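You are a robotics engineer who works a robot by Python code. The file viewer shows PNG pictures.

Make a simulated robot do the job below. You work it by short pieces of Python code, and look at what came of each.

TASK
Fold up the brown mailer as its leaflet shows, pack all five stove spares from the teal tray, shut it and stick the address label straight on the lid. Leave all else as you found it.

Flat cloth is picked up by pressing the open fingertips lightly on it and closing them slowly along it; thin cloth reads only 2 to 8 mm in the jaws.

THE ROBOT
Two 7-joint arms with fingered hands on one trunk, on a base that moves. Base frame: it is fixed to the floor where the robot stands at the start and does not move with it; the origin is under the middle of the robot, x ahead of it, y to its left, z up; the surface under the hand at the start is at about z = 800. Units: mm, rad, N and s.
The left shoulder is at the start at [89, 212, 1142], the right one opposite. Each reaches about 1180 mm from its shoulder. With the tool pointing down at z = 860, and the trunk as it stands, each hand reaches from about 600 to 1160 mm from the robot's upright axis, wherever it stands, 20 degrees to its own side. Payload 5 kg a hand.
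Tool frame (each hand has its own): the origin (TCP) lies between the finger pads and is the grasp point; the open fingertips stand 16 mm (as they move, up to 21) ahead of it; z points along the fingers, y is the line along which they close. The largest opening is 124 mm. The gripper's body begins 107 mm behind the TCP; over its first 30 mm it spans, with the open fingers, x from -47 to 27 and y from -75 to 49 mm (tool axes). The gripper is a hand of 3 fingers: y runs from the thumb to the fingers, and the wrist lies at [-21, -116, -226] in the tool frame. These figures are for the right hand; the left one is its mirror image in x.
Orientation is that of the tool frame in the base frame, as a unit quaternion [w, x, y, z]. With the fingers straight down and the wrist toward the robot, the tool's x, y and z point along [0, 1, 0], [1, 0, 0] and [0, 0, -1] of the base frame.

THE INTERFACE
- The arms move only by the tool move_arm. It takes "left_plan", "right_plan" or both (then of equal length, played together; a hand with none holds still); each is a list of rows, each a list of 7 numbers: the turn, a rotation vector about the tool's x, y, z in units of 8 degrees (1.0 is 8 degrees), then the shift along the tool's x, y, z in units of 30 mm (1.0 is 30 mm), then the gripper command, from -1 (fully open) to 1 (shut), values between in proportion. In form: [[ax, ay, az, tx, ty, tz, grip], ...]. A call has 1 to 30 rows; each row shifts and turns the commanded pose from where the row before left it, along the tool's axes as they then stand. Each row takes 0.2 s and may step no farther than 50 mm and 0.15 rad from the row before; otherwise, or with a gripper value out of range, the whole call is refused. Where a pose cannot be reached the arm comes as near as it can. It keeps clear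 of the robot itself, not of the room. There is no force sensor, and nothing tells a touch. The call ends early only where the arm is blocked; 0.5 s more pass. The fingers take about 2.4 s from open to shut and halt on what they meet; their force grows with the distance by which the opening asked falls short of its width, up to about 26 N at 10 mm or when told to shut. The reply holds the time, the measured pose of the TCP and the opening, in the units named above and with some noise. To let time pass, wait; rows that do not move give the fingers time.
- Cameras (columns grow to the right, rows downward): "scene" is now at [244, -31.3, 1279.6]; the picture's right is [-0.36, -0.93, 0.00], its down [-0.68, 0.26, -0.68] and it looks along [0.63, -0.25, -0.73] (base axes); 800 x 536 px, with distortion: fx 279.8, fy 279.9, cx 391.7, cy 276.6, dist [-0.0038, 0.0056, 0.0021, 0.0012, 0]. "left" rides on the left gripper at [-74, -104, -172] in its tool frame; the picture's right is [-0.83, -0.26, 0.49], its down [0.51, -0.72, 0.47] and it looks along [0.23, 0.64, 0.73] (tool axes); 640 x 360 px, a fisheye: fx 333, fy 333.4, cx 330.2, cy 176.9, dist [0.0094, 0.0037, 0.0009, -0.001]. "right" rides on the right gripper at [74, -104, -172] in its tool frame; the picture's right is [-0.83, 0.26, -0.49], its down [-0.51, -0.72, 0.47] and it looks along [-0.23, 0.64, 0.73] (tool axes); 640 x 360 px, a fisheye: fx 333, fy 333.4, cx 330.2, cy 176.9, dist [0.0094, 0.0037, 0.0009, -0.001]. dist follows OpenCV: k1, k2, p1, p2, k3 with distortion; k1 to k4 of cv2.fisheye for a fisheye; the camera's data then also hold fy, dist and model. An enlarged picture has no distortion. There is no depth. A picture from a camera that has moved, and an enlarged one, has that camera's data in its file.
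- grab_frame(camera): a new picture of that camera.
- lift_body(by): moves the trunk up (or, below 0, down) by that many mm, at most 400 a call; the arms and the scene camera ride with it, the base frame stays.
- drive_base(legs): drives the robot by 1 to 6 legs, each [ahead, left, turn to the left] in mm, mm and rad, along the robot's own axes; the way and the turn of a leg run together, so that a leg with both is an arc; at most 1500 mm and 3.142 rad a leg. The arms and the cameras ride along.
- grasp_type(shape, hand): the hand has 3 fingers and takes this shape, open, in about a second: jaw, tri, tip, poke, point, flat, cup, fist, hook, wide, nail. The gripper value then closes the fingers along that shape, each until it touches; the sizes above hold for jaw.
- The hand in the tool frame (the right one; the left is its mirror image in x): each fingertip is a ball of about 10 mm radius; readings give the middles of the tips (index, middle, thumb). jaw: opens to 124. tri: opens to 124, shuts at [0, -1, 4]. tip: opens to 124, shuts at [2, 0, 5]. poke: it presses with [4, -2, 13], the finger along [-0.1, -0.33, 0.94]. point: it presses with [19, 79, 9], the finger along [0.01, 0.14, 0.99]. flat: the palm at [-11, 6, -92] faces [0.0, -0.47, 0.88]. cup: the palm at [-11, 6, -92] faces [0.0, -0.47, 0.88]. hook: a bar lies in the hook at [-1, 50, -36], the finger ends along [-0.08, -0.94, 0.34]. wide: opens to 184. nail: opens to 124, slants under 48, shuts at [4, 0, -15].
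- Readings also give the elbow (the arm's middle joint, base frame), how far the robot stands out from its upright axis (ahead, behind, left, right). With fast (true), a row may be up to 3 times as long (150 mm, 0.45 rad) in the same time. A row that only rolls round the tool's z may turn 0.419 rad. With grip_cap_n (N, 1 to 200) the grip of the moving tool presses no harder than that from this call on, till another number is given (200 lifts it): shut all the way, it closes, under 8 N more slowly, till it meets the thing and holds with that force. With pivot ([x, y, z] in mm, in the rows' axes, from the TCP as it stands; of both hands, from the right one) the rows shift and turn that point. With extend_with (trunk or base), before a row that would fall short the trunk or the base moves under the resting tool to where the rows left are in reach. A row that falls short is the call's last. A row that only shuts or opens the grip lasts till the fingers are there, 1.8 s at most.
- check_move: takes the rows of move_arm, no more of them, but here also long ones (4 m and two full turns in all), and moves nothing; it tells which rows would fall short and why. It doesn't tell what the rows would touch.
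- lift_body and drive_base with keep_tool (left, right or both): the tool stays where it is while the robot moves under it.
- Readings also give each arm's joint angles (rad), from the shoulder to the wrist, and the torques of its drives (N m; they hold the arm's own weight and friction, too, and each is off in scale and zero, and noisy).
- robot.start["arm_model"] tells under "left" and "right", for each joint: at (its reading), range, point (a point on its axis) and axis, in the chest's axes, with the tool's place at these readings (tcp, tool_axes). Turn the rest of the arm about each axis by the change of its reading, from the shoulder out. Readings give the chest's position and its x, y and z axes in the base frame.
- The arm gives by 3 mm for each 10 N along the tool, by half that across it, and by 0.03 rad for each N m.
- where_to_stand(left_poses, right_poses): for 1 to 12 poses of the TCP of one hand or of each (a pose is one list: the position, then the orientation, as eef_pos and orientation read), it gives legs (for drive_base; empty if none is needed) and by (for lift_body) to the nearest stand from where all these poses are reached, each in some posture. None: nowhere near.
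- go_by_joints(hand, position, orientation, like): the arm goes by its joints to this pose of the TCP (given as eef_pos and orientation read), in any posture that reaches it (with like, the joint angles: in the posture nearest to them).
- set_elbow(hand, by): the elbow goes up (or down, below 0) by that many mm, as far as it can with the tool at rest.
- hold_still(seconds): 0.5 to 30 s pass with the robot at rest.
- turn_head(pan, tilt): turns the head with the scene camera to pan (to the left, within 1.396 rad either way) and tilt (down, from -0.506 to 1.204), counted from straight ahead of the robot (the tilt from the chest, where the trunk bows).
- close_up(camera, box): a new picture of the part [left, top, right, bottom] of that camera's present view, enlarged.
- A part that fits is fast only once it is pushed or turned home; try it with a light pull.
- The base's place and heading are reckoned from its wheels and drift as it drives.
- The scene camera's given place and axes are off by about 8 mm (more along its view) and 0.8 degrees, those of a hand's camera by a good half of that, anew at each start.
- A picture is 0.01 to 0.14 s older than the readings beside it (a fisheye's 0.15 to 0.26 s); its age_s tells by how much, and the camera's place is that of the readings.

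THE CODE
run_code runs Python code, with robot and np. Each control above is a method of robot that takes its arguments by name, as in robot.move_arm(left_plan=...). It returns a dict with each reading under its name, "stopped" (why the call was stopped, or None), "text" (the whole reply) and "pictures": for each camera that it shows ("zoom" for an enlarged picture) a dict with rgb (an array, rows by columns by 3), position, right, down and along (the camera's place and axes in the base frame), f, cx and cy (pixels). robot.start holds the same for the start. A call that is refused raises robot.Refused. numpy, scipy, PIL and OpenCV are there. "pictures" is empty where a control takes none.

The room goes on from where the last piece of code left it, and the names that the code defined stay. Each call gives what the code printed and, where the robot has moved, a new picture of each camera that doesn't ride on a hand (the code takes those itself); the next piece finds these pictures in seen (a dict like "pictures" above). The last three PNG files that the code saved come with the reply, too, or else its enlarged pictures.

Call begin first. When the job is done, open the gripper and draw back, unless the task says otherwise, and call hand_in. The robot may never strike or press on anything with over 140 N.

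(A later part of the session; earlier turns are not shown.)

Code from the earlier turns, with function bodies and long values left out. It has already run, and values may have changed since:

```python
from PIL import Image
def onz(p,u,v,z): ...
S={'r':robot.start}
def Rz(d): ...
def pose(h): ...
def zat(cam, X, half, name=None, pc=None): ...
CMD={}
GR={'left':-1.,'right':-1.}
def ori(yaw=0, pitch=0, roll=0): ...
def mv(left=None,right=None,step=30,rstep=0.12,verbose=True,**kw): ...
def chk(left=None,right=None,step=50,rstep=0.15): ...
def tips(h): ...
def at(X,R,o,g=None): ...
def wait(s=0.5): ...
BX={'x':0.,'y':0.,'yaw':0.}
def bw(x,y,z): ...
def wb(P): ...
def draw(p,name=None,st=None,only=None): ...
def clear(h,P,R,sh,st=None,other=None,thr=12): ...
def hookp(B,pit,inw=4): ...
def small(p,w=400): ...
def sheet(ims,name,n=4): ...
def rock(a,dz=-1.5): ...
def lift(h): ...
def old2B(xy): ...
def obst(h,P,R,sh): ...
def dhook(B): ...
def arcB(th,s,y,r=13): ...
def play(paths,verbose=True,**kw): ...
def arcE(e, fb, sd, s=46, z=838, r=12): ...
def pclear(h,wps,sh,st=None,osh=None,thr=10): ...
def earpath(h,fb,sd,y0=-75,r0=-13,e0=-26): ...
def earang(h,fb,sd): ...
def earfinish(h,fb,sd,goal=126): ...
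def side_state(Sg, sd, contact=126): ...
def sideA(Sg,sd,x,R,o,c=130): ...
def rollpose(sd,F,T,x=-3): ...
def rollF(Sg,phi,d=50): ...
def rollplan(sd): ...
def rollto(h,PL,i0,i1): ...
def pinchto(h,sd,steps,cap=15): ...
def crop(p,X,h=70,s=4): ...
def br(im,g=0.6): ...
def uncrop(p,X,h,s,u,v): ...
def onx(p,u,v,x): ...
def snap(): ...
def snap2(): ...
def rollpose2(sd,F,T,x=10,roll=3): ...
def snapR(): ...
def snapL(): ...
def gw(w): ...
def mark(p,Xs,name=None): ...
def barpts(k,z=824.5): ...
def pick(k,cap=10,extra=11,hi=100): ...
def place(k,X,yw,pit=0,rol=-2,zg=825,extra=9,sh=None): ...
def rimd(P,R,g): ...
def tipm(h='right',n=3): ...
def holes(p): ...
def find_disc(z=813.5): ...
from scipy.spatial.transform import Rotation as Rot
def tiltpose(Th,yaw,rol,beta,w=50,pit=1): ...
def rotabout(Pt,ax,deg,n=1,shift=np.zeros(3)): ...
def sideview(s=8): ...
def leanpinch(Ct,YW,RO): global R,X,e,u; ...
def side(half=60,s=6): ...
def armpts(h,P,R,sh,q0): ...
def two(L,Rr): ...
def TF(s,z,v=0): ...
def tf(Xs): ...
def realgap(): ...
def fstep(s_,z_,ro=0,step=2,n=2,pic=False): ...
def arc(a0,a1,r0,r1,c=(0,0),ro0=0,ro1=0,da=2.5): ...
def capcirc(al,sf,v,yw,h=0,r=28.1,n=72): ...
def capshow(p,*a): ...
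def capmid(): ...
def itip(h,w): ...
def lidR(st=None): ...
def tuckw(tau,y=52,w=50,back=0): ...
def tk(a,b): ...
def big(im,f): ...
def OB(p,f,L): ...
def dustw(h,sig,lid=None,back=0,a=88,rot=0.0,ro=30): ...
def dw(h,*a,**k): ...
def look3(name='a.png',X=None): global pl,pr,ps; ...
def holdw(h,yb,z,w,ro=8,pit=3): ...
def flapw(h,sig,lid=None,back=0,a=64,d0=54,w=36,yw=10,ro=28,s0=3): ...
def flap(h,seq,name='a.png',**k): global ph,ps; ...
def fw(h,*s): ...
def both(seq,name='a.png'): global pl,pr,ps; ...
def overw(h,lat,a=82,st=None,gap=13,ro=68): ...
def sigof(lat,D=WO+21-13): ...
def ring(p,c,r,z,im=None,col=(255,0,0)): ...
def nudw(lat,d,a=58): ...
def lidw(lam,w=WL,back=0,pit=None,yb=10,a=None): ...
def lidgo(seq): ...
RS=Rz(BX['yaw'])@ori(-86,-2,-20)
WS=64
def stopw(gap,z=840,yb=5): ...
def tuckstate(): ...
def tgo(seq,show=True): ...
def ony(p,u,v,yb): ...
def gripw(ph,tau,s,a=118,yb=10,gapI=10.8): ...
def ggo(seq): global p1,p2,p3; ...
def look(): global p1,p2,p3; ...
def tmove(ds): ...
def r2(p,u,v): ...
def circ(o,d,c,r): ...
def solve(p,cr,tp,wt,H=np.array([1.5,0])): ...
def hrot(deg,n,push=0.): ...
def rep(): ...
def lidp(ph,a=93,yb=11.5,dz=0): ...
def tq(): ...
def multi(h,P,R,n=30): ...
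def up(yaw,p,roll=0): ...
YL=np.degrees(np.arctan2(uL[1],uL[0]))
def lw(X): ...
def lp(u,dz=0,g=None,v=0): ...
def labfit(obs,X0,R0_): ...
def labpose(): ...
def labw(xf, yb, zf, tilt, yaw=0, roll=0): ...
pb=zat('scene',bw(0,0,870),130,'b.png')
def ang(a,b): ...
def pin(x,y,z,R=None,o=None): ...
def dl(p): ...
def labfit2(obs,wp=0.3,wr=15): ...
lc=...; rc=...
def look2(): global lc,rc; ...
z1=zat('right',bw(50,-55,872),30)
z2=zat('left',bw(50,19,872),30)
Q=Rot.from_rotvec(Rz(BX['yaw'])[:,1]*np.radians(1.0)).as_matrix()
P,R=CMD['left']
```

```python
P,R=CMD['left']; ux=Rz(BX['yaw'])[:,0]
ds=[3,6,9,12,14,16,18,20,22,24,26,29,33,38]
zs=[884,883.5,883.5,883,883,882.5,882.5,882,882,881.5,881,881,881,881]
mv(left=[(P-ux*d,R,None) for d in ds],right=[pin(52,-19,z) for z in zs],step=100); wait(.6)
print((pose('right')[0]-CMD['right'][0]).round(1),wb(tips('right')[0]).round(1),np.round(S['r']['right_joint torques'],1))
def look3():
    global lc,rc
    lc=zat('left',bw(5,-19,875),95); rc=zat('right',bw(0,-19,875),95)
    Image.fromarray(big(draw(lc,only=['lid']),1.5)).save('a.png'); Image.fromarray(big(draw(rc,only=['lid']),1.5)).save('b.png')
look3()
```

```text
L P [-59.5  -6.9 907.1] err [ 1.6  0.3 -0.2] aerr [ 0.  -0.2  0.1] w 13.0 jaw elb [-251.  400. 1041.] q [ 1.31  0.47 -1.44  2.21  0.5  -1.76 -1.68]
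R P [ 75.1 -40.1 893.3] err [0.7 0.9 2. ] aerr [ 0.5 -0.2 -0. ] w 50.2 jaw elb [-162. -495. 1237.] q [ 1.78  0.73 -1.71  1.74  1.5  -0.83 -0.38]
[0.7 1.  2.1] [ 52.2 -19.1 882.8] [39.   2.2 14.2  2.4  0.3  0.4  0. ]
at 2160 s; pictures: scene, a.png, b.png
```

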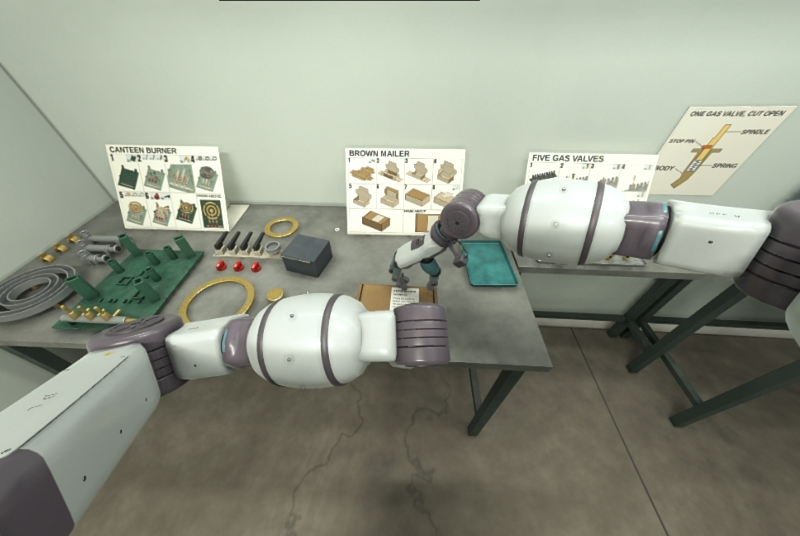

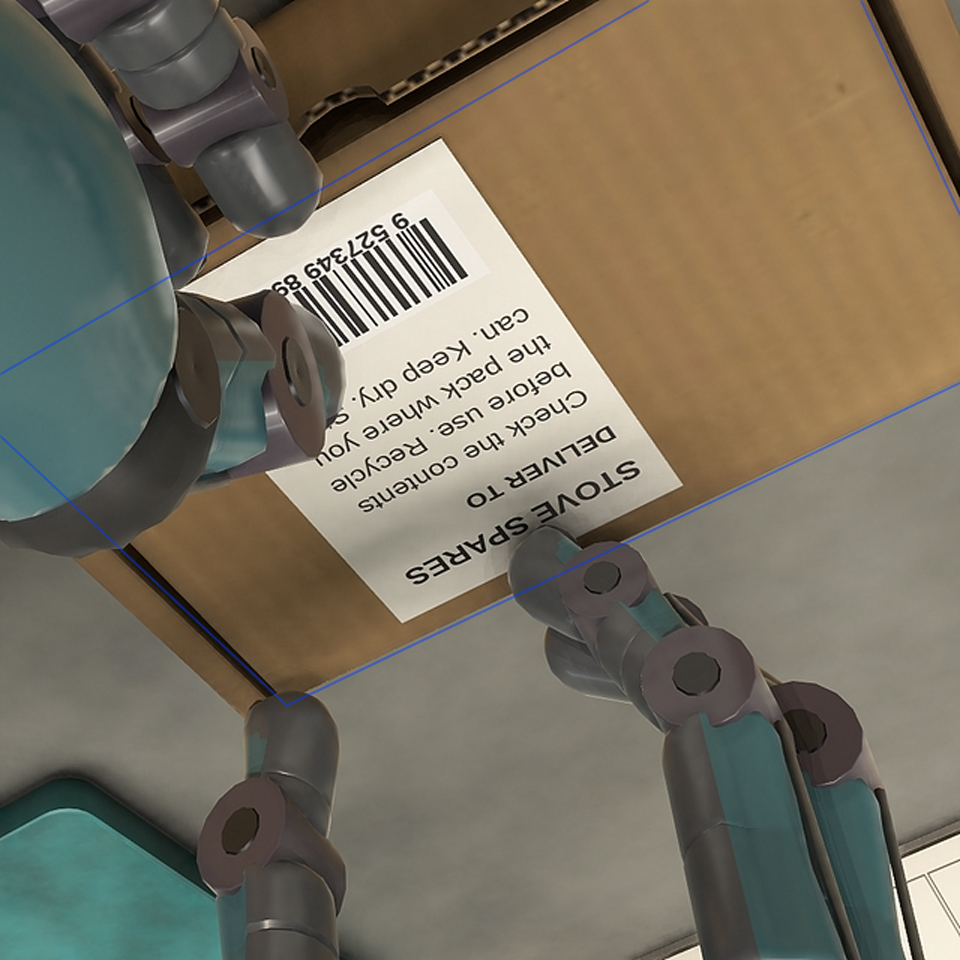

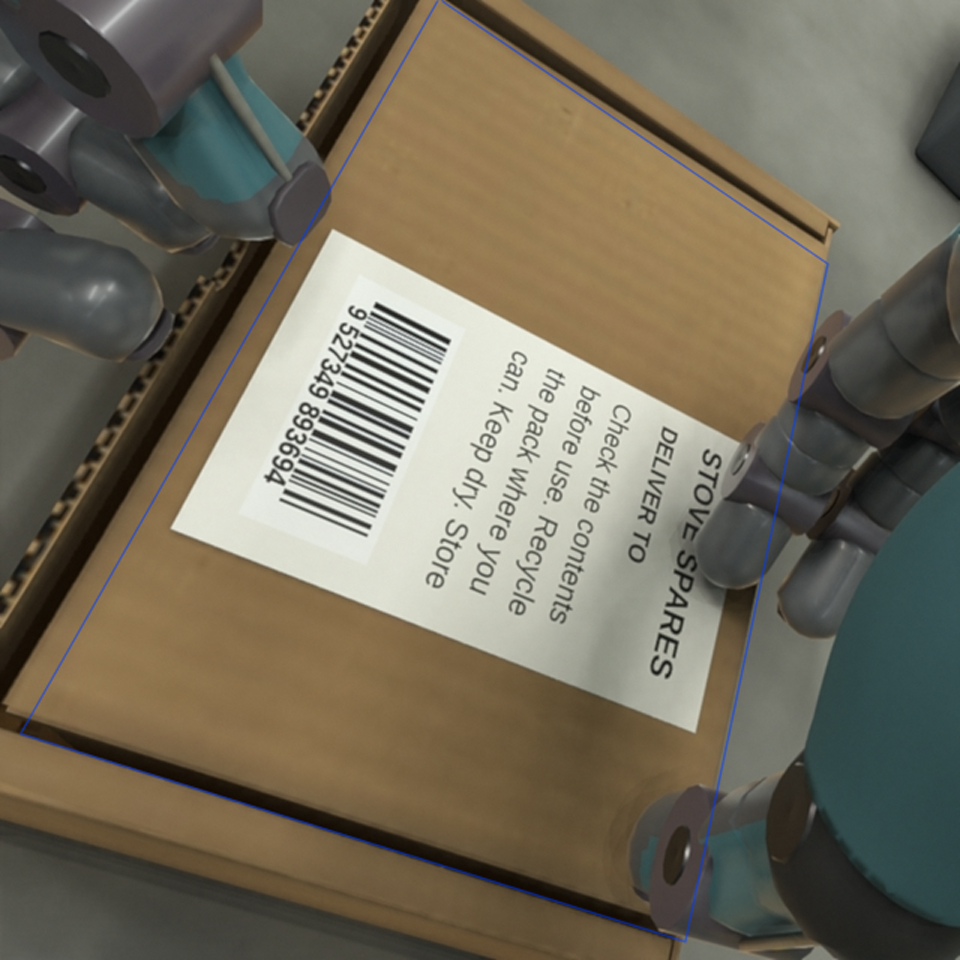

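```python
mv(right=[pin(52,-19,878.5)],step=1.5,verbose=False); wait(1.0); print((pose('right')[0]-CMD['right'][0]).round(1))
mv(right=[pin(52,-19,881)],step=1.5,verbose=False)
P,R=CMD['left']
wl=[(P+[-5,10,45],R,None),(np.array([-50,200,990.]),up(-12,70),None),(np.array([-20,350,1010.]),up(YL,70),gw(40))]
pclear('left',wl,gw(40),BX,GR['right']); t=chk(left=wl)
if 'every row is in reach' in t:
    mv(left=wl,step=25,grip_cap_n=200)
    RQ=ori(85,-8,0)
    mv(right=[pin(52,-19,895),pin(-10,-19,895,RQ),pin(-10,-19,884,RQ)],step=12); 
    for z in (881,878.5,876.5):
        mv(right=[pin(-10,-19,z,RQ)],step=1.5,verbose=False); wait(.7); print(z,(pose('right')[0]-CMD['right'][0]).round(1),[wb(t).round(1) for t in tips('right')],np.round(S['r']['right_joint torques'],1))
    wait(1.0)
    mv(right=[pin(-10,-19,895,RQ)],step=5); wait(.5)
    sc=zat('scene',bw(0,0,870),130,'a.png'); rc=zat('right',bw(0,-19,875),95,'b.png')
```

```text
[-0.3  1.6  4.6]
table/m0:75@[-62.  -5. 919.] | other:i0/t2:79@[-65.  17. 955.]
every row is in reach
left fingertips at the last pose, as now bent (base frame): [[531.0, 0.0, 994.0], [526.0, -25.0, 993.0], [538.0, -11.0, 1025.0]]
L P [ -18.7  348.3 1012.5] err [ 1.3 -1.7  2.5] aerr [ 0.2 -0.2 -0.2] w 40.3 jaw elb [-524.  660. 1239.] q [ 1.37  1.38 -1.21  2.27  1.   -1.01 -2.46]
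R P [ 15.2 -40.7 893.4] err [-0.1  0.1 -0.1] aerr [ 0.3 -0.  -0.3] w 49.6 jaw elb [-173. -510. 1233.] q [ 1.78  0.77 -1.72  1.83  1.58 -0.87 -0.39]
881 [-0.3 -1.5 -1.2] [array([-10.6, -20. , 880.7]), array([ 14. , -23.7, 880.1]), array([ -7.9, -91.5, 891.2])] [39.9  1.9 15.7  3.6  0.6  1.   0.2]
878.5 [-0.3 -0.4  2. ] [array([-11. , -20.3, 880.7]), array([ 14.1, -22.4, 880.7]), array([ -8. , -90.4, 891.7])] [37.2  2.3 13.6  3.2  0.3  0.6  0.2]
876.5 [-0.5 -0.6  4. ] [array([-10.2, -20.5, 880.5]), array([ 14. , -22.1, 881.1]), array([ -8.3, -90.6, 891.5])] [35.3  2.6 12.2  2.1 -0.1  0.3  0.1]
R P [ 15.1 -40.3 904.2] err [-0.2  0.5 -0.3] aerr [ 0.3 -0.1 -0.2] w 50.8 jaw elb [-172. -512. 1241.] q [ 1.8   0.77 -1.72  1.83  1.59 -0.88 -0.39]
at 2176 s; pictures: scene, a.png, b.png
```

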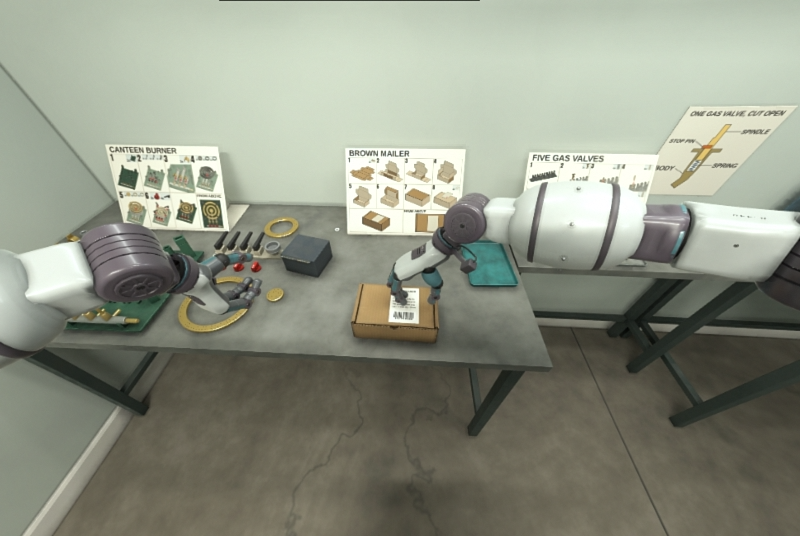

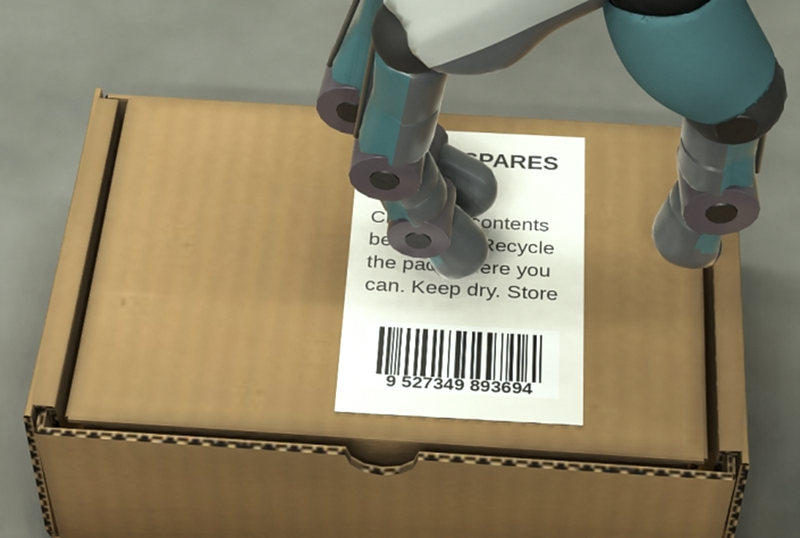

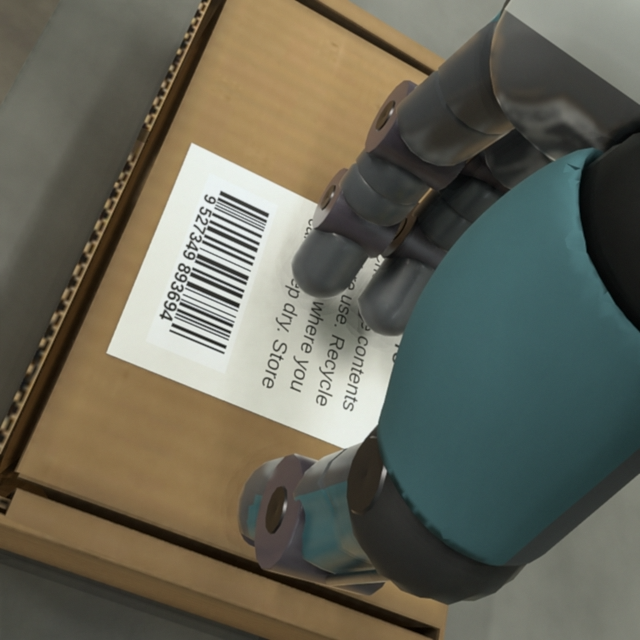

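```python
ims=[zat('scene',bw(-67,95,865),40)['rgb'],zat('scene',bw(-67,-95,865),40)['rgb'],zat('right',bw(-67,-95,860),45)['rgb'],zat('right',bw(-67,0,865),45)['rgb']]
sheet(ims,'a.png',2)
print([wb(onz(sc,*uv,869.5)).round(1) for uv in [(45,431),(733,477)]],[wb(onz(pb,*uv,869.5)).round(1) for uv in [(45,419),(733,464)]])
print([wb(onz(sc,*uv,872)).round(1) for uv in [(26,414),(748,462),(97,90),(733,126)]],[wb(onz(pb,*uv,872)).round(1) for uv in [(26,414),(748,462),(97,90),(733,126)]])
print('label',[wb(onz(sc,*uv,871)).round(1) for uv in [(335,411),(583,425),(585,138)]])
```

```text
[array([-69.8, 103.9, 869.5]), array([ -70.4, -104.4,  869.5])] [array([-65.6, 104.6, 869.5]), array([ -65.9, -104.5,  869.5])]
[array([-65.8, 110.2, 872. ]), array([ -66.4, -108.7,  872. ]), array([ 69. , 109.7, 872. ]), array([  68.7, -108.7,  872. ])] [array([-65.9, 110.1, 872. ]), array([ -66.6, -108.7,  872. ]), array([ 68.8, 109.6, 872. ]), array([  68.5, -108.6,  872. ])]
label [array([-56.8,  16.3, 871. ]), array([-56.2, -59.3, 871. ]), array([ 60.4, -58.6, 871. ])]
at 2176 s; pictures: a.png
```

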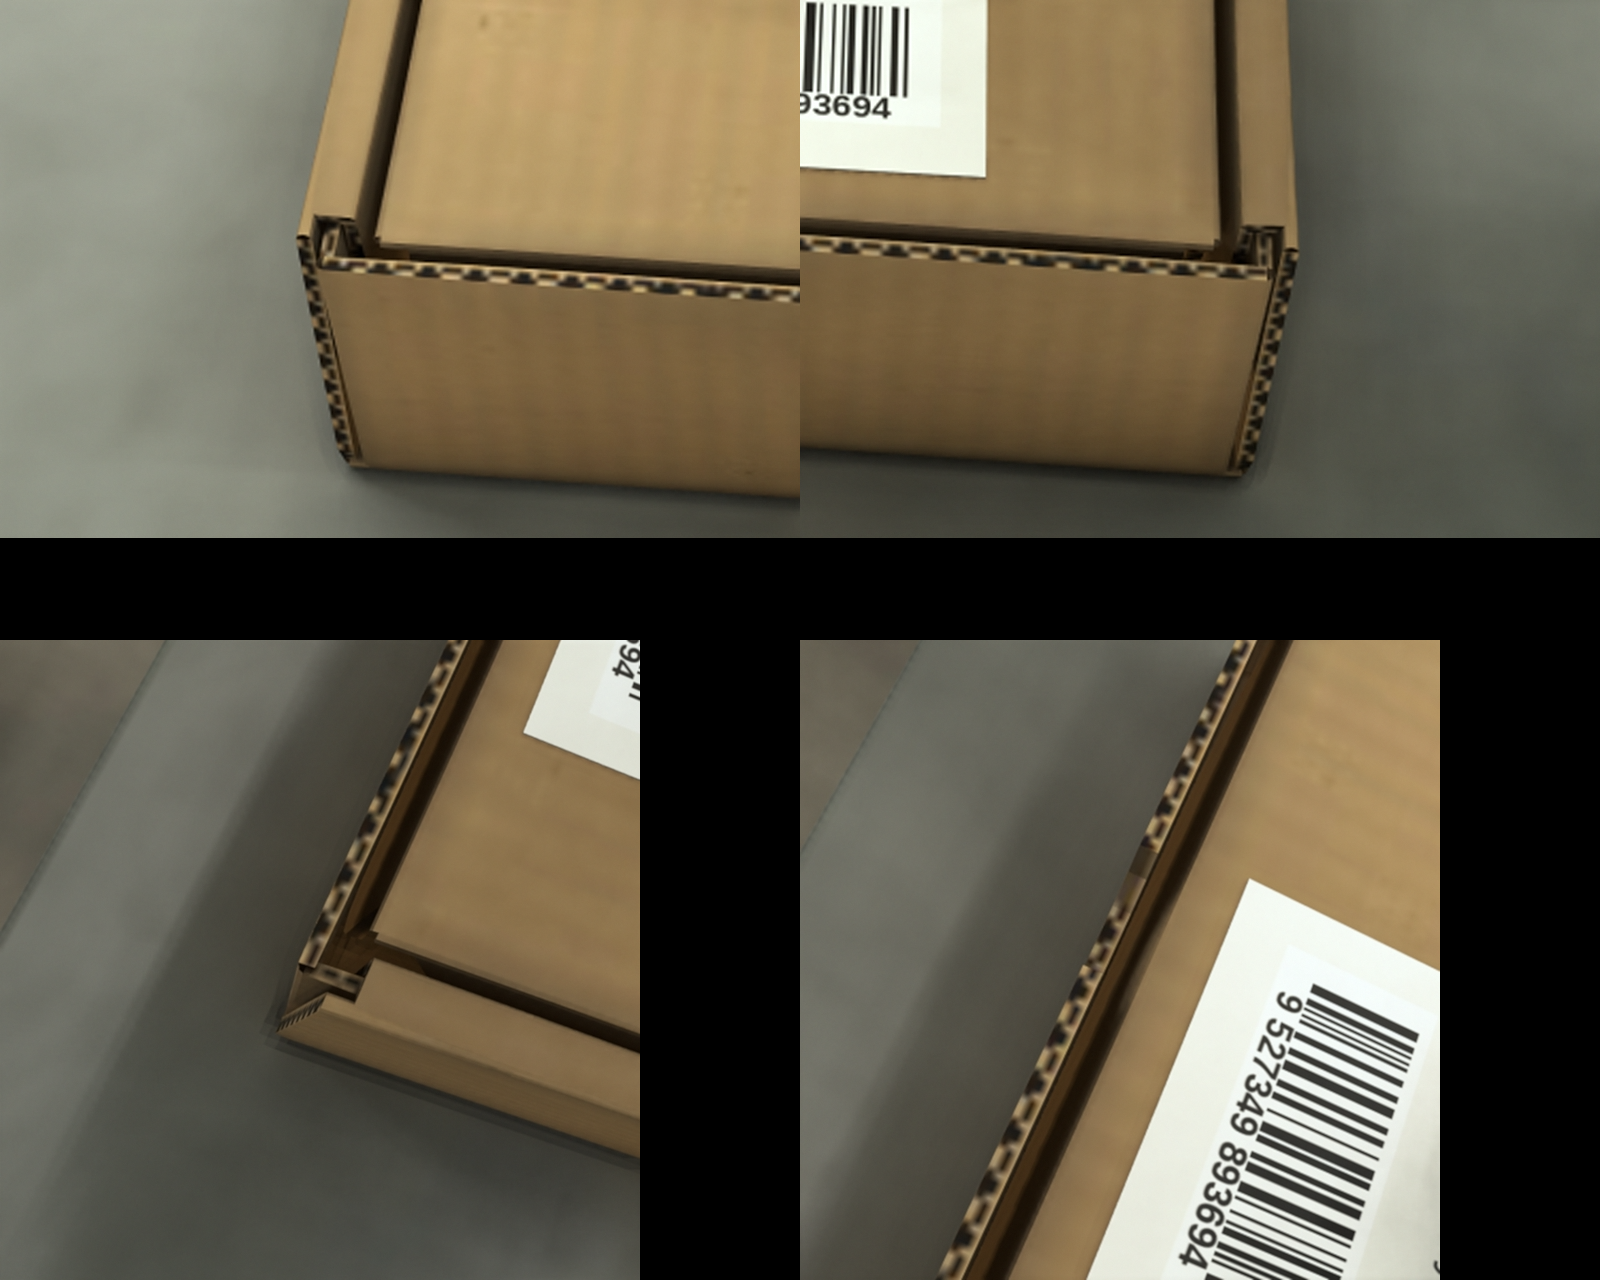

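```python
def dab(x,y,depth=3.3):
    zc=880.6+0.025*(x+10)
    mv(right=[pin(x,y,zc+10,RQ),pin(x,y,zc+2,RQ)],step=14,verbose=False)
    mv(right=[pin(x,y,zc-depth,RQ)]+[pin(x,y,zc-depth,RQ)]*3,step=2,verbose=False)
    e=(pose('right')[0]-CMD['right'][0]).round(1); print((x,y),e,[wb(t).round(1) for t in tips('right')[:2]])
    mv(right=[pin(x,y,zc+10,RQ)],step=5,verbose=False)
for x,y in [(24,8),(24,-45),(-10,-45),(-46,-45),(-46,-19),(-46,7),(-10,7)]: dab(x,y)
mv(right=[pin(5,-19,900,RQ)],step=14); wait(.5)
sc=zat('scene',bw(0,0,870),130,'a.png')
print([wb(onz(sc,*uv,869.5)).round(1) for uv in [(45,431),(733,477)]])
```

```text
(24, 8) [-0.8  2.   3.8] [array([ 22.5,   9. , 882.8]), array([ 46.8,   6.8, 882.4])]
(24, -45) [ 0.4 -0.5  4.4] [array([ 25.1, -46.7, 882.6]), array([ 48.5, -48.6, 882.5])]
(-10, -45) [0.5 1.6 3.1] [array([ -8.7, -44. , 880.7]), array([ 13.4, -47.1, 879.8])]
(-46, -45) [-0.7  1.1  2.9] [array([-46.2, -44.4, 878.7]), array([-24.2, -46.4, 879.8])]
(-46, -19) [-0.4  0.6  3. ] [array([-45.9, -19.4, 879.3]), array([-22.3, -20.6, 879.7])]
(-46, 7) [-0.9  0.5  2.5] [array([-46.6,   6.3, 878.9]), array([-23.4,   4.3, 879. ])]
(-10, 7) [ 0.  -0.3  4.7] [array([ -9.9,   5.6, 882.5]), array([ 13.4,   4.1, 882.2])]
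R P [ 29.8 -43.4 912. ] err [-0.4 -2.5  2.5] aerr [ 0.4 -0.  -0.3] w 50.6 jaw elb [-169. -505. 1243.] q [ 1.8   0.76 -1.7   1.8   1.62 -0.9  -0.43]
[array([-69.8, 103.6, 869.5]), array([ -70.5, -104.4,  869.5])]
at 2205 s; pictures: scene, a.png
```

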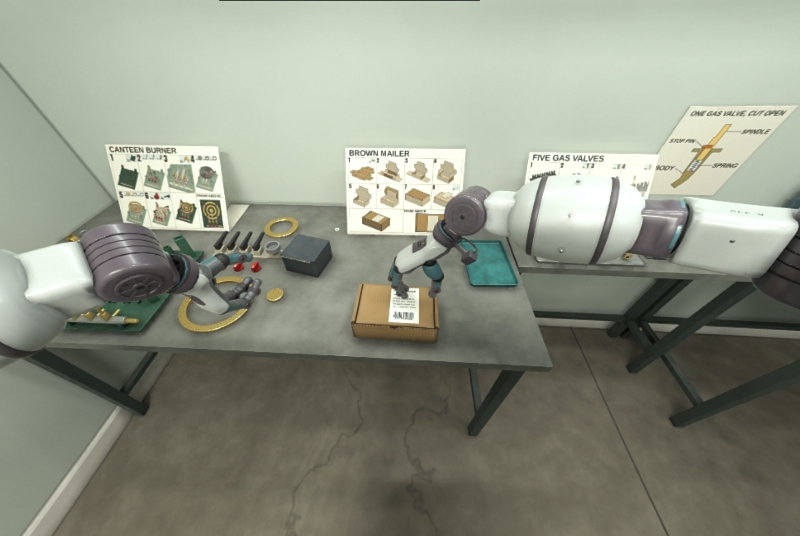

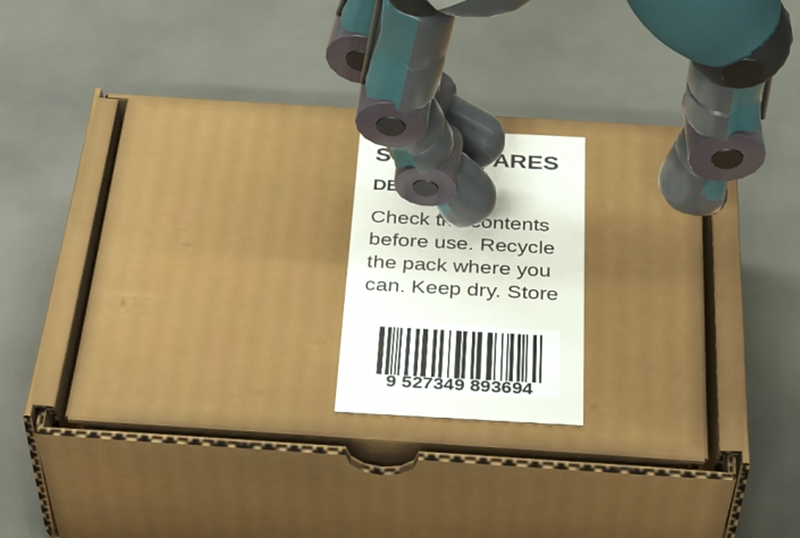

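```python
RF=up(-8,72); oF=np.array([-9.2,29.6,5.0])
def fw(x,z=857,y=50): return at(bw(x,y,z),RF,oF,gw(40))
wl=[(np.array([-70,200,975.]),up(-10,70),None),fw(-105,915),fw(-100),fw(-90)]
pclear('left',wl,gw(40),BX,GR['right']); w=fw(-77); print(clear('left',w[0],w[1],gw(40),BX,(pin(30,-19,880,RQ)[0],RQ,GR['right']),15))
t=chk(left=wl+[fw(-77)])
if 'every row is in reach' in t:
    mv(right=[pin(25,-19,886,RQ)],step=8,verbose=False); mv(right=[pin(25,-19,878.5,RQ)],step=2)
    mv(left=wl,step=20); wait(.5); print([wb(t).round(1) for t in tips('left')])
    rc=zat('right',bw(-70,0,865),80,'a.png'); lc=zat('left',bw(-70,70,860),60,'b.png')
```

```text
table/m0:36@[-77.  53. 887.] | other:i0/t2:69@[-67.  53. 887.]
F/i2:-2 F/m2:1 T/i2:3 T/m2:7 lid/i2:7 F/i1:8 lid/m2:9 T/i1:13 table/m0:36 other:i0/t2:75
every row is in reach
left fingertips at the last pose, as now bent (base frame): [[511.0, -298.0, 856.0], [510.0, -323.0, 857.0], [528.0, -308.0, 915.0]]
R P [ 49.5 -39.6 892.1] err [-0.7  1.2  4.1] aerr [ 0.3 -0.1 -0.3] w 50.7 jaw elb [-158. -495. 1233.] q [ 1.78  0.73 -1.7   1.72  1.64 -0.88 -0.48]
L P [-64.7  53.9 885.4] err [ 2.1  0.5 -1.3] aerr [ 0.4  0.  -0.1] w 40.3 jaw elb [-323.  492. 1046.] q [ 1.22  0.7  -1.45  2.31  0.34 -1.51 -1.84]
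[array([-88.7,  50. , 856. ]), array([-92. ,  25.4, 856.7]), array([-72.2,  37.9, 915.4])]
at 2213 s; pictures: scene, a.png, b.png
```

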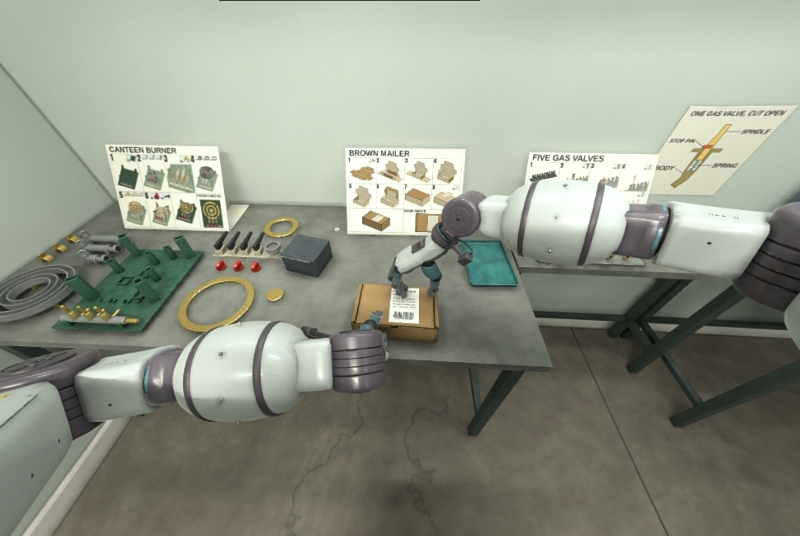

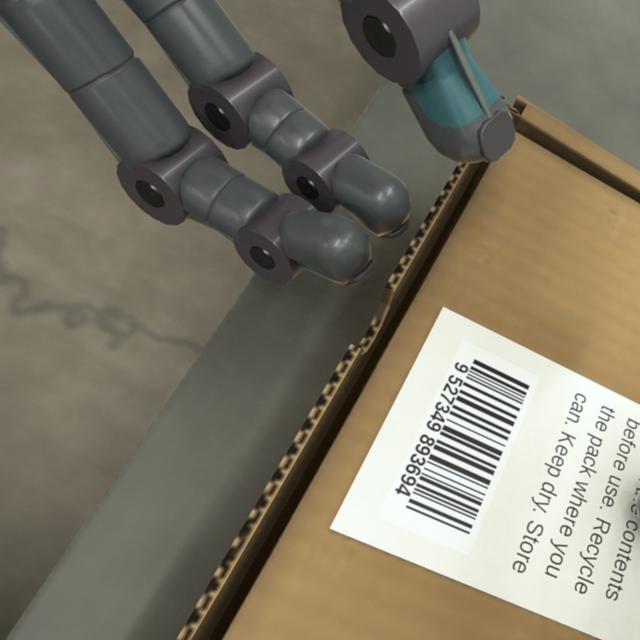

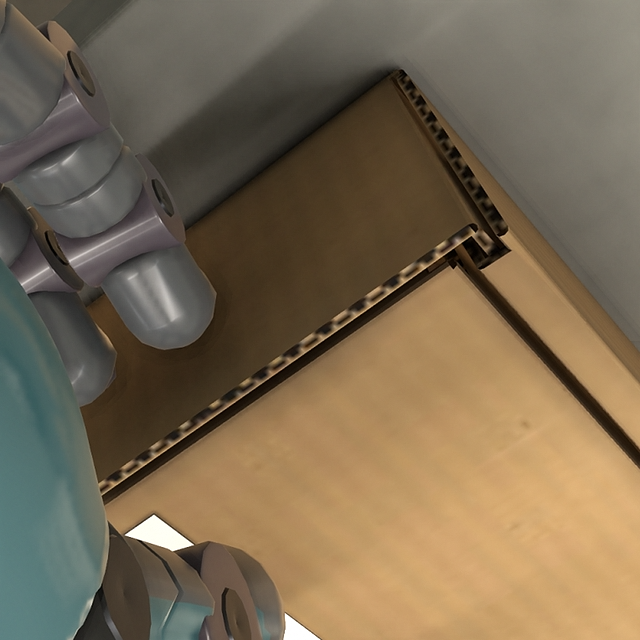

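```python
ims=[zat('scene',bw(-67,-85,865),30)['rgb'][::2,::2]]
for x in (-84,-82,-80,-78,-76.5):
    mv(left=[fw(x)],step=2,verbose=False); wait(.5)
    print(x,(pose('left')[0]-CMD['left'][0]).round(1),wb(tips('left')[0]).round(1),np.round(S['r']['left_joint torques'],1))
    ims.append(zat('scene',bw(-67,-85,865),30)['rgb'][::2,::2])
    if (pose('left')[0]-CMD['left'][0])[0]<-2.5: break
sheet(ims,'a.png',3); rc=zat('right',bw(-70,0,865),80,'b.png')
```

```text
-84 [ 2.1 -1.  -1.2] [-82.2  49.1 855.4] [36.8  3.1 12.9  6.4 -1.6  0.4  0.1]
-82 [-0.8  0.4  0.5] [-83.1  50.4 857.1] [39.6  3.4 13.5  5.2 -2.3  0.3 -0. ]
-80 [-1.2 -0.5  0.3] [-81.4  49.5 856.9] [38.3  3.2 15.   6.6 -2.2  0.5  0.1]
-78 [ 0.2 -0.2  0.6] [-78.   49.8 858.6] [38.2  1.5 13.1  5.2 -2.4  0.6  0.1]
-76.5 [0.5 0.2 0.1] [-76.   50.  857.5] [38.2  2.2 12.   5.8 -2.1  0.4 -0.1]
at 2219 s; pictures: scene, a.png, b.png
```

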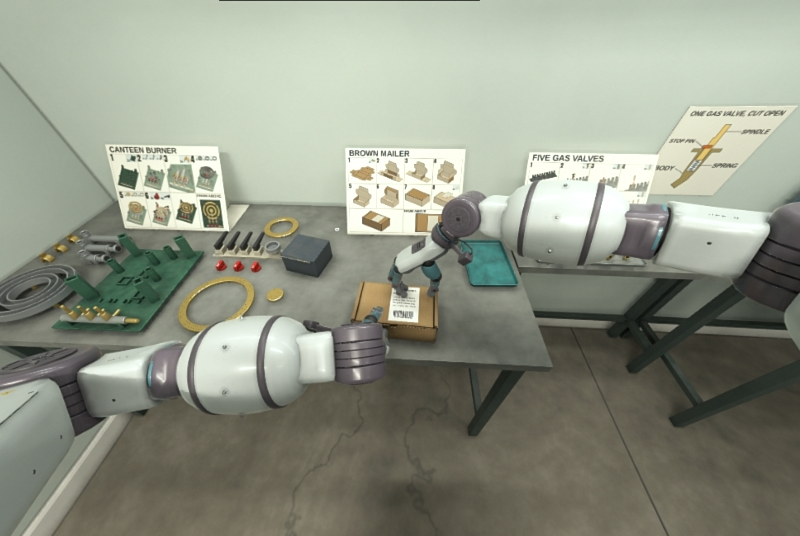

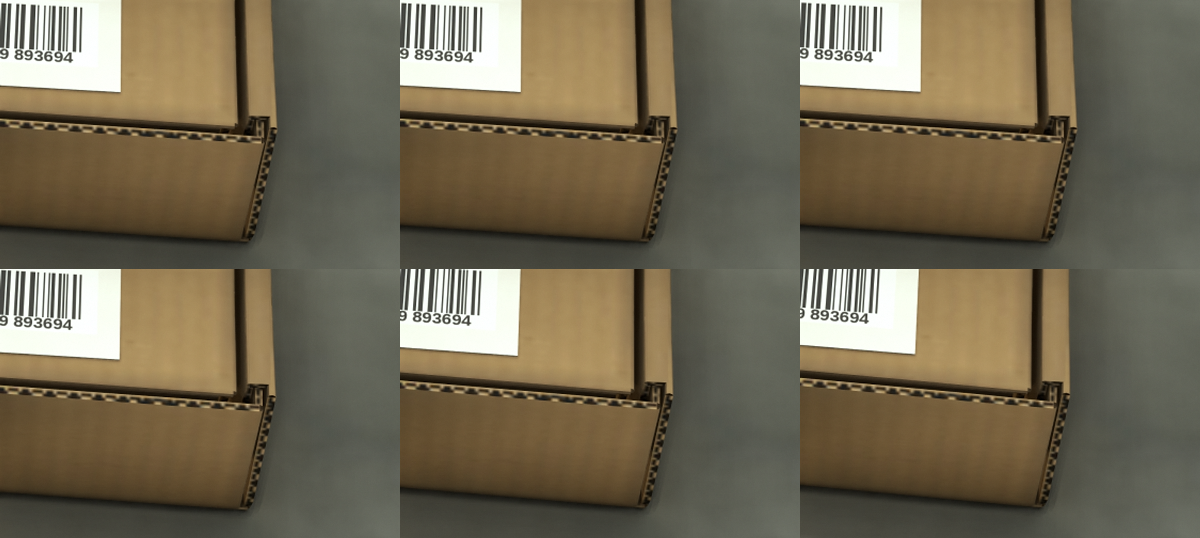

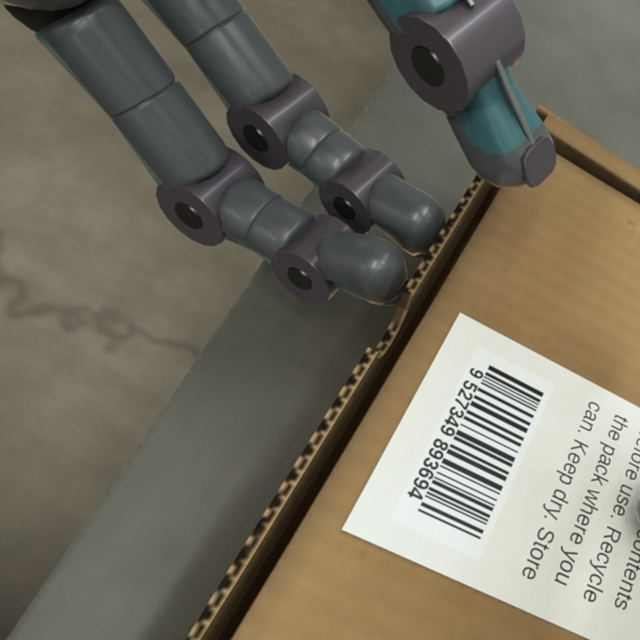

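```python
mv(left=[fw(-92)],step=5,verbose=False)
mv(right=[pin(25,-19,900,RQ),pin(60,-10,935,RQ)],step=10); wait(.5)
sc=zat('scene',bw(0,0,870),130,'a.png'); print(WS,Rot.from_matrix(RS@ori(0,0,0).T).as_euler('ZXY',degrees=True))
```

```text
R P [ 84.9 -31.9 947.1] err [-0.4  0.1  2.6] aerr [ 0.3 -0.  -0.4] w 50.6 jaw elb [-151. -478. 1253.] q [ 1.83  0.69 -1.66  1.65  1.72 -0.96 -0.52]
64 [-85.11 -20.     2.  ]
at 2223 s; pictures: scene, a.png
```

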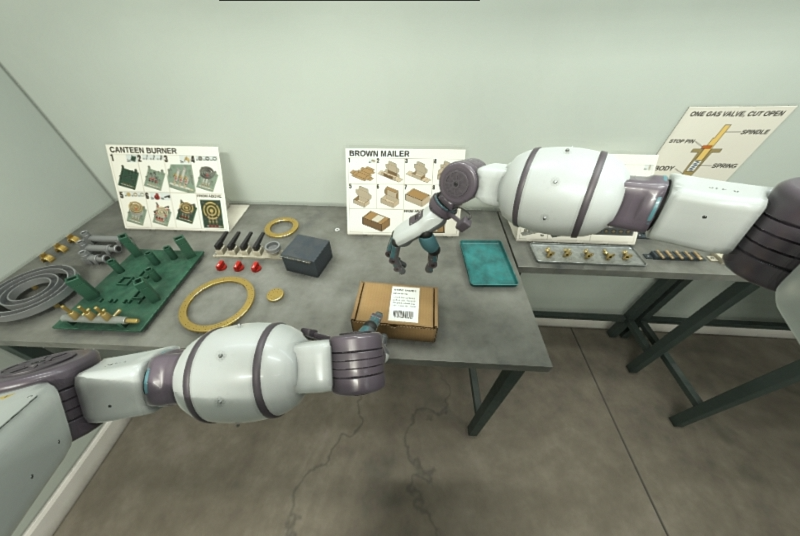

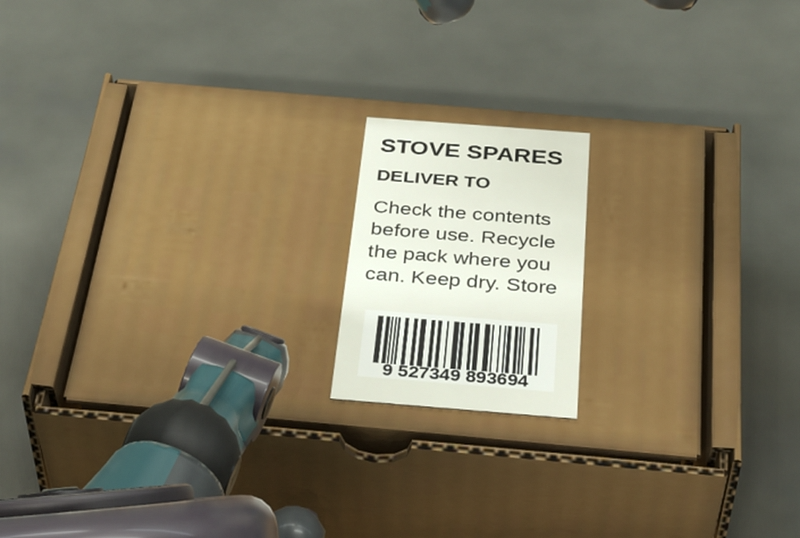

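```python
def boxfrom(p,L):
    C=np.array([onz(p,*uv,872) for uv in L]); c=C.mean(0); yw=(ang(C[1],C[0])+ang(C[2],C[3]))/2-90
    return c[0],c[1],yw
print(boxfrom(pb,[(97,90),(733,126),(748,462),(26,414)]))
bx=boxfrom(sc,[(107,75),(738,126),(741,456),(24,394)]); print(bx)
BX.update(x=bx[0]-1.0,y=bx[1]-0.6,yaw=bx[2])
print('wall',[wb(onz(sc,*uv,869.5)).round(1) for uv in [(45,409),(725,471)]])
RSr=Rz(BX['yaw'])@ori(86,-2,20)
def stopr(gap,z=845,yb=20): return at(bw(69+9.5+gap,yb+42,z),RSr,itip('right',64),gw(64))
wr=[stopr(22,935,-20),stopr(16,880),stopr(10)]
w=stopr(0); print([wb(w[0]+w[1]@np.array(o)).round(1) for o in (itip('right',64),[-16,42,5],[0,-42.5,3.5])],clear('right',w[0],w[1],gw(64),BX,(CMD['left'][0],CMD['left'][1],GR['left']),10))
pclear('right',wr,gw(64),BX,GR['left']); t=chk(right=wr+[w])
if 'every row is in reach' in t:
    RF=up(BX['yaw']-2,72)
    mv(right=wr,left=[fw(-92,858,33)],step=15); wait(.5); print([wb(t).round(1) for t in tips('right')],[wb(t).round(1) for t in tips('left')])
    rc=zat('right',bw(70,20,850),80); Image.fromarray(draw(rc,only=['B','lid'])).save('a.png')
```

```text
(np.float64(21.208693803869437), np.float64(13.41454328698066), np.float64(-0.324540289060792))
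(np.float64(25.63004288060715), np.float64(13.317738211382327), np.float64(-1.9558734815536525))
wall [array([-69.6, 103.3, 869.5]), array([ -69.9, -104.3,  869.5])]
[array([ 78.5,  62. , 845. ]), array([101.2,  60.4, 836.4]), array([ 81.8, -22.8, 846.1])] B/i1:-2 B/i2:-2 lid/i1:0 B/t2:3 lid/i2:4 B/t1:7 lid/t1:7 lid/t2:7 B/i0:9 lid/i0:9 table/m2:27 other:t2/i0:148
B/i1:8@[121.  29. 848.] | lid/i1:10@[121.  29. 848.] | table/m2:27@[121.  29. 848.] | other:t2/i1:132@[ 97. -27. 943.]
every row is in reach
right fingertips at the last pose, as now bent (base frame): [[670.0, -286.0, 847.0], [692.0, -286.0, 839.0], [677.0, -356.0, 848.0]]
L P [-61.9  37.4 886.5] err [ 0.6 -2.  -1.2] aerr [ 0.3  0.  -0.3] w 39.9 jaw elb [-309.  463. 1033.] q [ 1.21  0.63 -1.44  2.28  0.32 -1.58 -1.78]
R P [118.   29.1 849.3] err [-2.7  0.   1.3] aerr [ 0.2 -0.   0. ] w 61.6 jaw elb [-118. -371. 1165.] q [ 1.63  0.44 -1.55  1.13  2.06 -1.12 -0.81]
[array([ 86.2,  60.1, 845.9]), array([107.2,  59.6, 838. ]), array([ 88.9, -22.9, 847.7])] [array([-91.4,  30.8, 856.8]), array([-92.4,   6.2, 856.8]), array([-74. ,  20.7, 915.5])]
at 2226 s; pictures: scene, a.png
```

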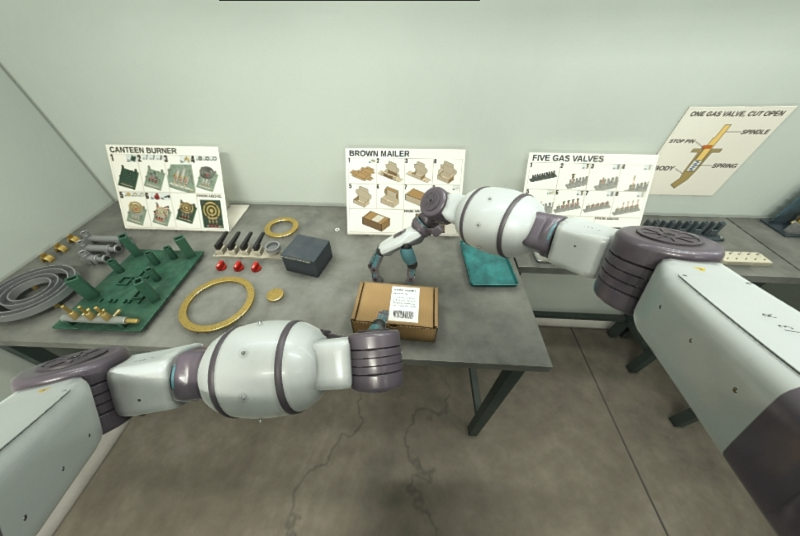

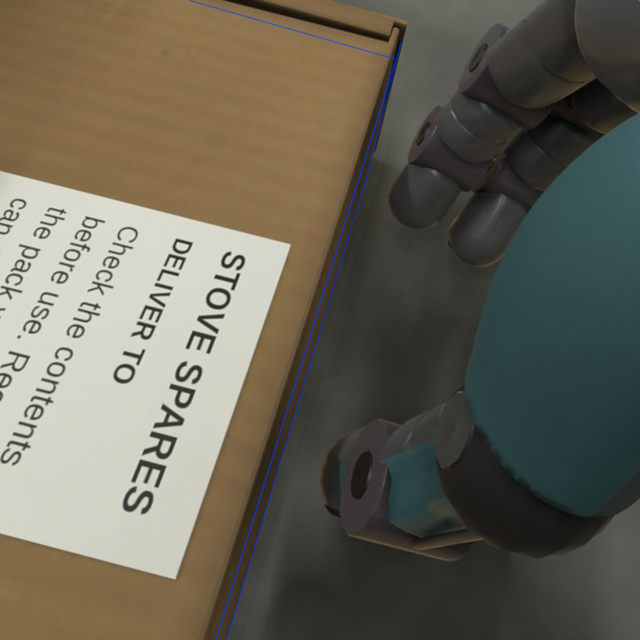

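```python
mv(right=[stopr(2.5)],left=[fw(-87,858,46)],step=4); wait(.5)
ims=[zat('scene',bw(-67,-85,865),30)['rgb'][::2,::2]]
for x in (-83,-81,-79,-77,-75,-73.5,-72):
    mv(left=[fw(x,858,46)],step=2,verbose=False); wait(.5)
    el=pose('left')[0]-CMD['left'][0]; er=pose('right')[0]-CMD['right'][0]
    li=wb(tips('left')[0]); ri=wb(tips('right')[0])
    print(x,el.round(1),er.round(1),li.round(1),ri.round(1),'span',round(ri[0]-li[0],1),np.round(S['r']['left_joint torques'],1))
    ims.append(zat('scene',bw(-67,-85,865),30)['rgb'][::2,::2])
    if el[0]<-2.8 or ri[0]-li[0]<155.5: break
sheet(ims,'a.png',4)
```

```text
L P [-56.7  51.6 886.7] err [ 0.3 -0.6 -1. ] aerr [ 0.3  0.  -0.3] w 39.9 jaw elb [-314.  477. 1040.] q [ 1.22  0.66 -1.43  2.28  0.34 -1.56 -1.79]
R P [112.8  29.8 849.9] err [-0.4  0.5  1.9] aerr [0.1 0.  0. ] w 61.6 jaw elb [-121. -373. 1162.] q [ 1.63  0.45 -1.56  1.16  2.05 -1.11 -0.79]
-83 [ 2.   0.7 -1.7] [-0.4  0.4  2. ] [-81.   46.5 856.6] [ 81.   60.7 846.7] span 162.0 [40.4  3.2 13.3  7.7 -2.1  0.4  0.2]
-81 [ 0.8  0.4 -0.1] [-0.5  0.4  2. ] [-80.6  46.6 859.2] [ 80.9  60.7 846.7] span 161.5 [39.4  1.1 12.9  6.2 -1.9  0.4 -0. ]
-79 [ 1.8  0.4 -0.4] [ 0.1 -0.   1.9] [-77.6  46.7 858.9] [ 81.3  62.2 846.7] span 158.9 [38.6  3.3 14.2  7.1 -2.3  0.3  0. ]
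-77 [0.4 0.9 0.3] [-0.4 -0.6  2. ] [-76.1  45.8 858.8] [ 80.8  59.6 845.9] span 156.9 [40.   1.2 14.7  6.7 -2.3  0.3  0. ]
-75 [-0.3 -0.2  0.1] [-1.1  0.1  1.6] [-77.2  45.8 858.8] [ 80.3  61.4 845.9] span 157.5 [39.8  2.6 13.6  5.3 -2.4  0.7 -0.1]
-73.5 [0.1 0.9 1.1] [-0.9 -0.1  1.2] [-75.4  46.8 859.8] [ 79.8  62.7 846.1] span 155.2 [39.7  1.6 13.7  5.3 -2.5  0.3  0.1]
at 2235 s; pictures: scene, a.png
```

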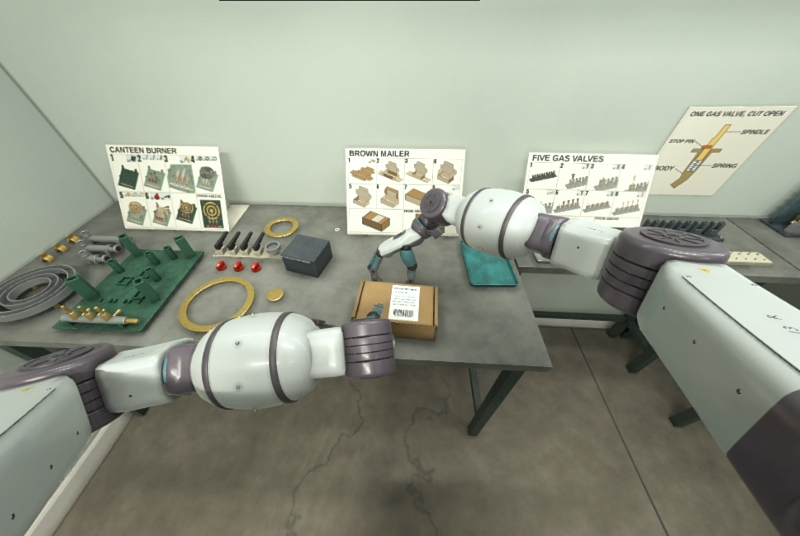

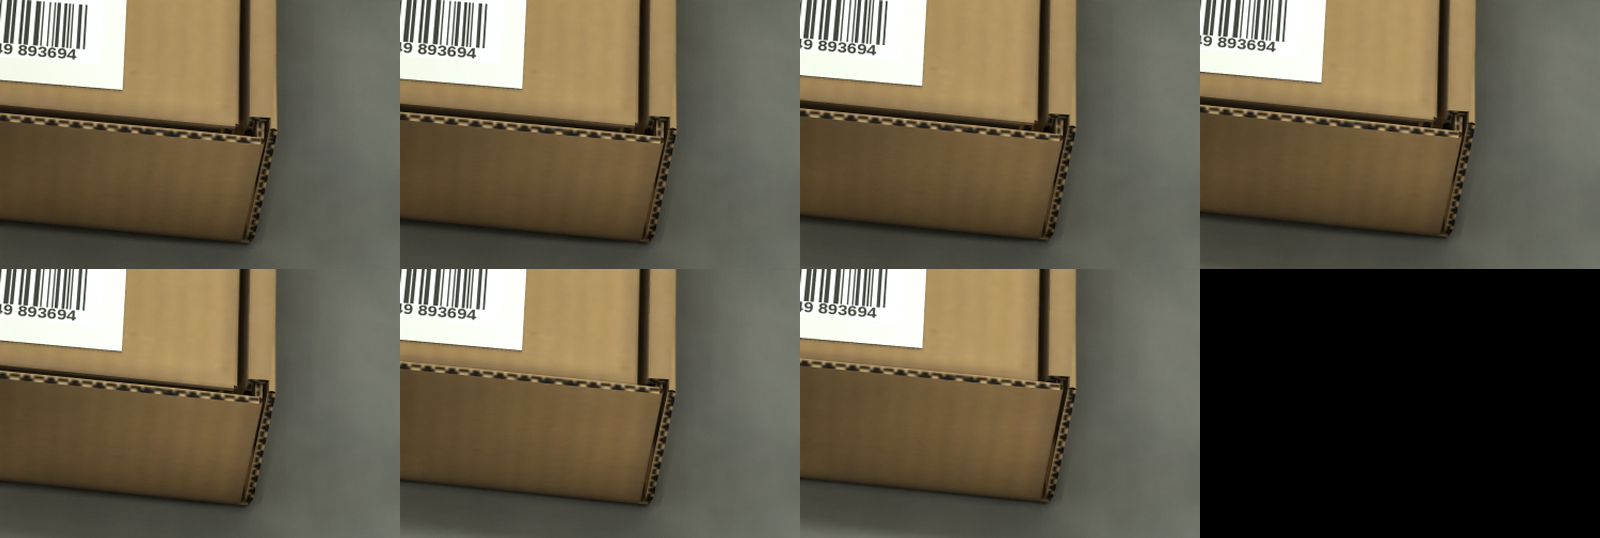

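```python
mv(left=[fw(-78,858,46),fw(-100,860,46)],step=4); wait(1.0)
ims=[zat('scene',bw(-67,-85,865),30)['rgb']]
wl=[fw(-112,915,60),(np.array([-70,200,985.]),up(-10,70),None),(np.array([-20,350,1010.]),up(YL,70),gw(40))]
wr=[stopr(14,850),stopr(22,935,-20),(np.array([20,-200,1010.]),ori(75,0,0),None),(np.array([-100,-300,1020.]),ori(65,5,0),None)]
pclear('left',wl,gw(40),BX,GR['right']); pclear('right',wr,gw(64),BX,GR['left'])
t=chk(left=wl)+chk(right=wr)
if t.count('every row is in reach')==2:
    mv(right=wr[:1],step=5,verbose=False); mv(left=wl,step=25); mv(right=wr[1:],step=25); wait(3)
    ims.append(zat('scene',bw(-67,-85,865),30)['rgb']); sheet(ims,'b.png',2)
    sc=zat('scene',bw(0,0,860),135,'a.png')
```

```text
L P [-69.1  53.8 888.9] err [ 0.9  1.2 -0.8] aerr [ 0.3  0.  -0.3] w 40.8 jaw elb [-322.  483. 1039.] q [ 1.21  0.67 -1.44  2.31  0.32 -1.58 -1.78]
table/m0:53@[-73.  56. 903.] | other:i0/t2:157@[-73.  56. 903.]
table/m2:32@[125.  29. 853.] | other:t2/i2:156@[104. -59. 956.]
every row is in reach
left fingertips at the last pose, as now bent (base frame): [[525.0, 1.0, 981.0], [521.0, -23.0, 981.0], [543.0, -11.0, 1039.0]]
every row is in reach
right fingertips at the last pose, as now bent (base frame): [[498.0, -620.0, 1020.0], [519.0, -630.0, 1020.0], [475.0, -702.0, 1014.0]]
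L P [ -19.1  351.  1009.2] err [ 0.9  1.  -0.8] aerr [0. 0. 0.] w 40.8 jaw elb [-527.  657. 1241.] q [ 1.34  1.38 -1.18  2.27  1.   -1.01 -2.46]
R P [-100.7 -299.5 1021.8] err [-0.7  0.5  1.8] aerr [ 0.2 -0.2 -0.1] w 63.2 jaw elb [-482. -706. 1290.] q [ 1.74  1.56 -1.52  2.24  1.83 -0.78 -0.54]
at 2250 s; pictures: scene, b.png, a.png
```

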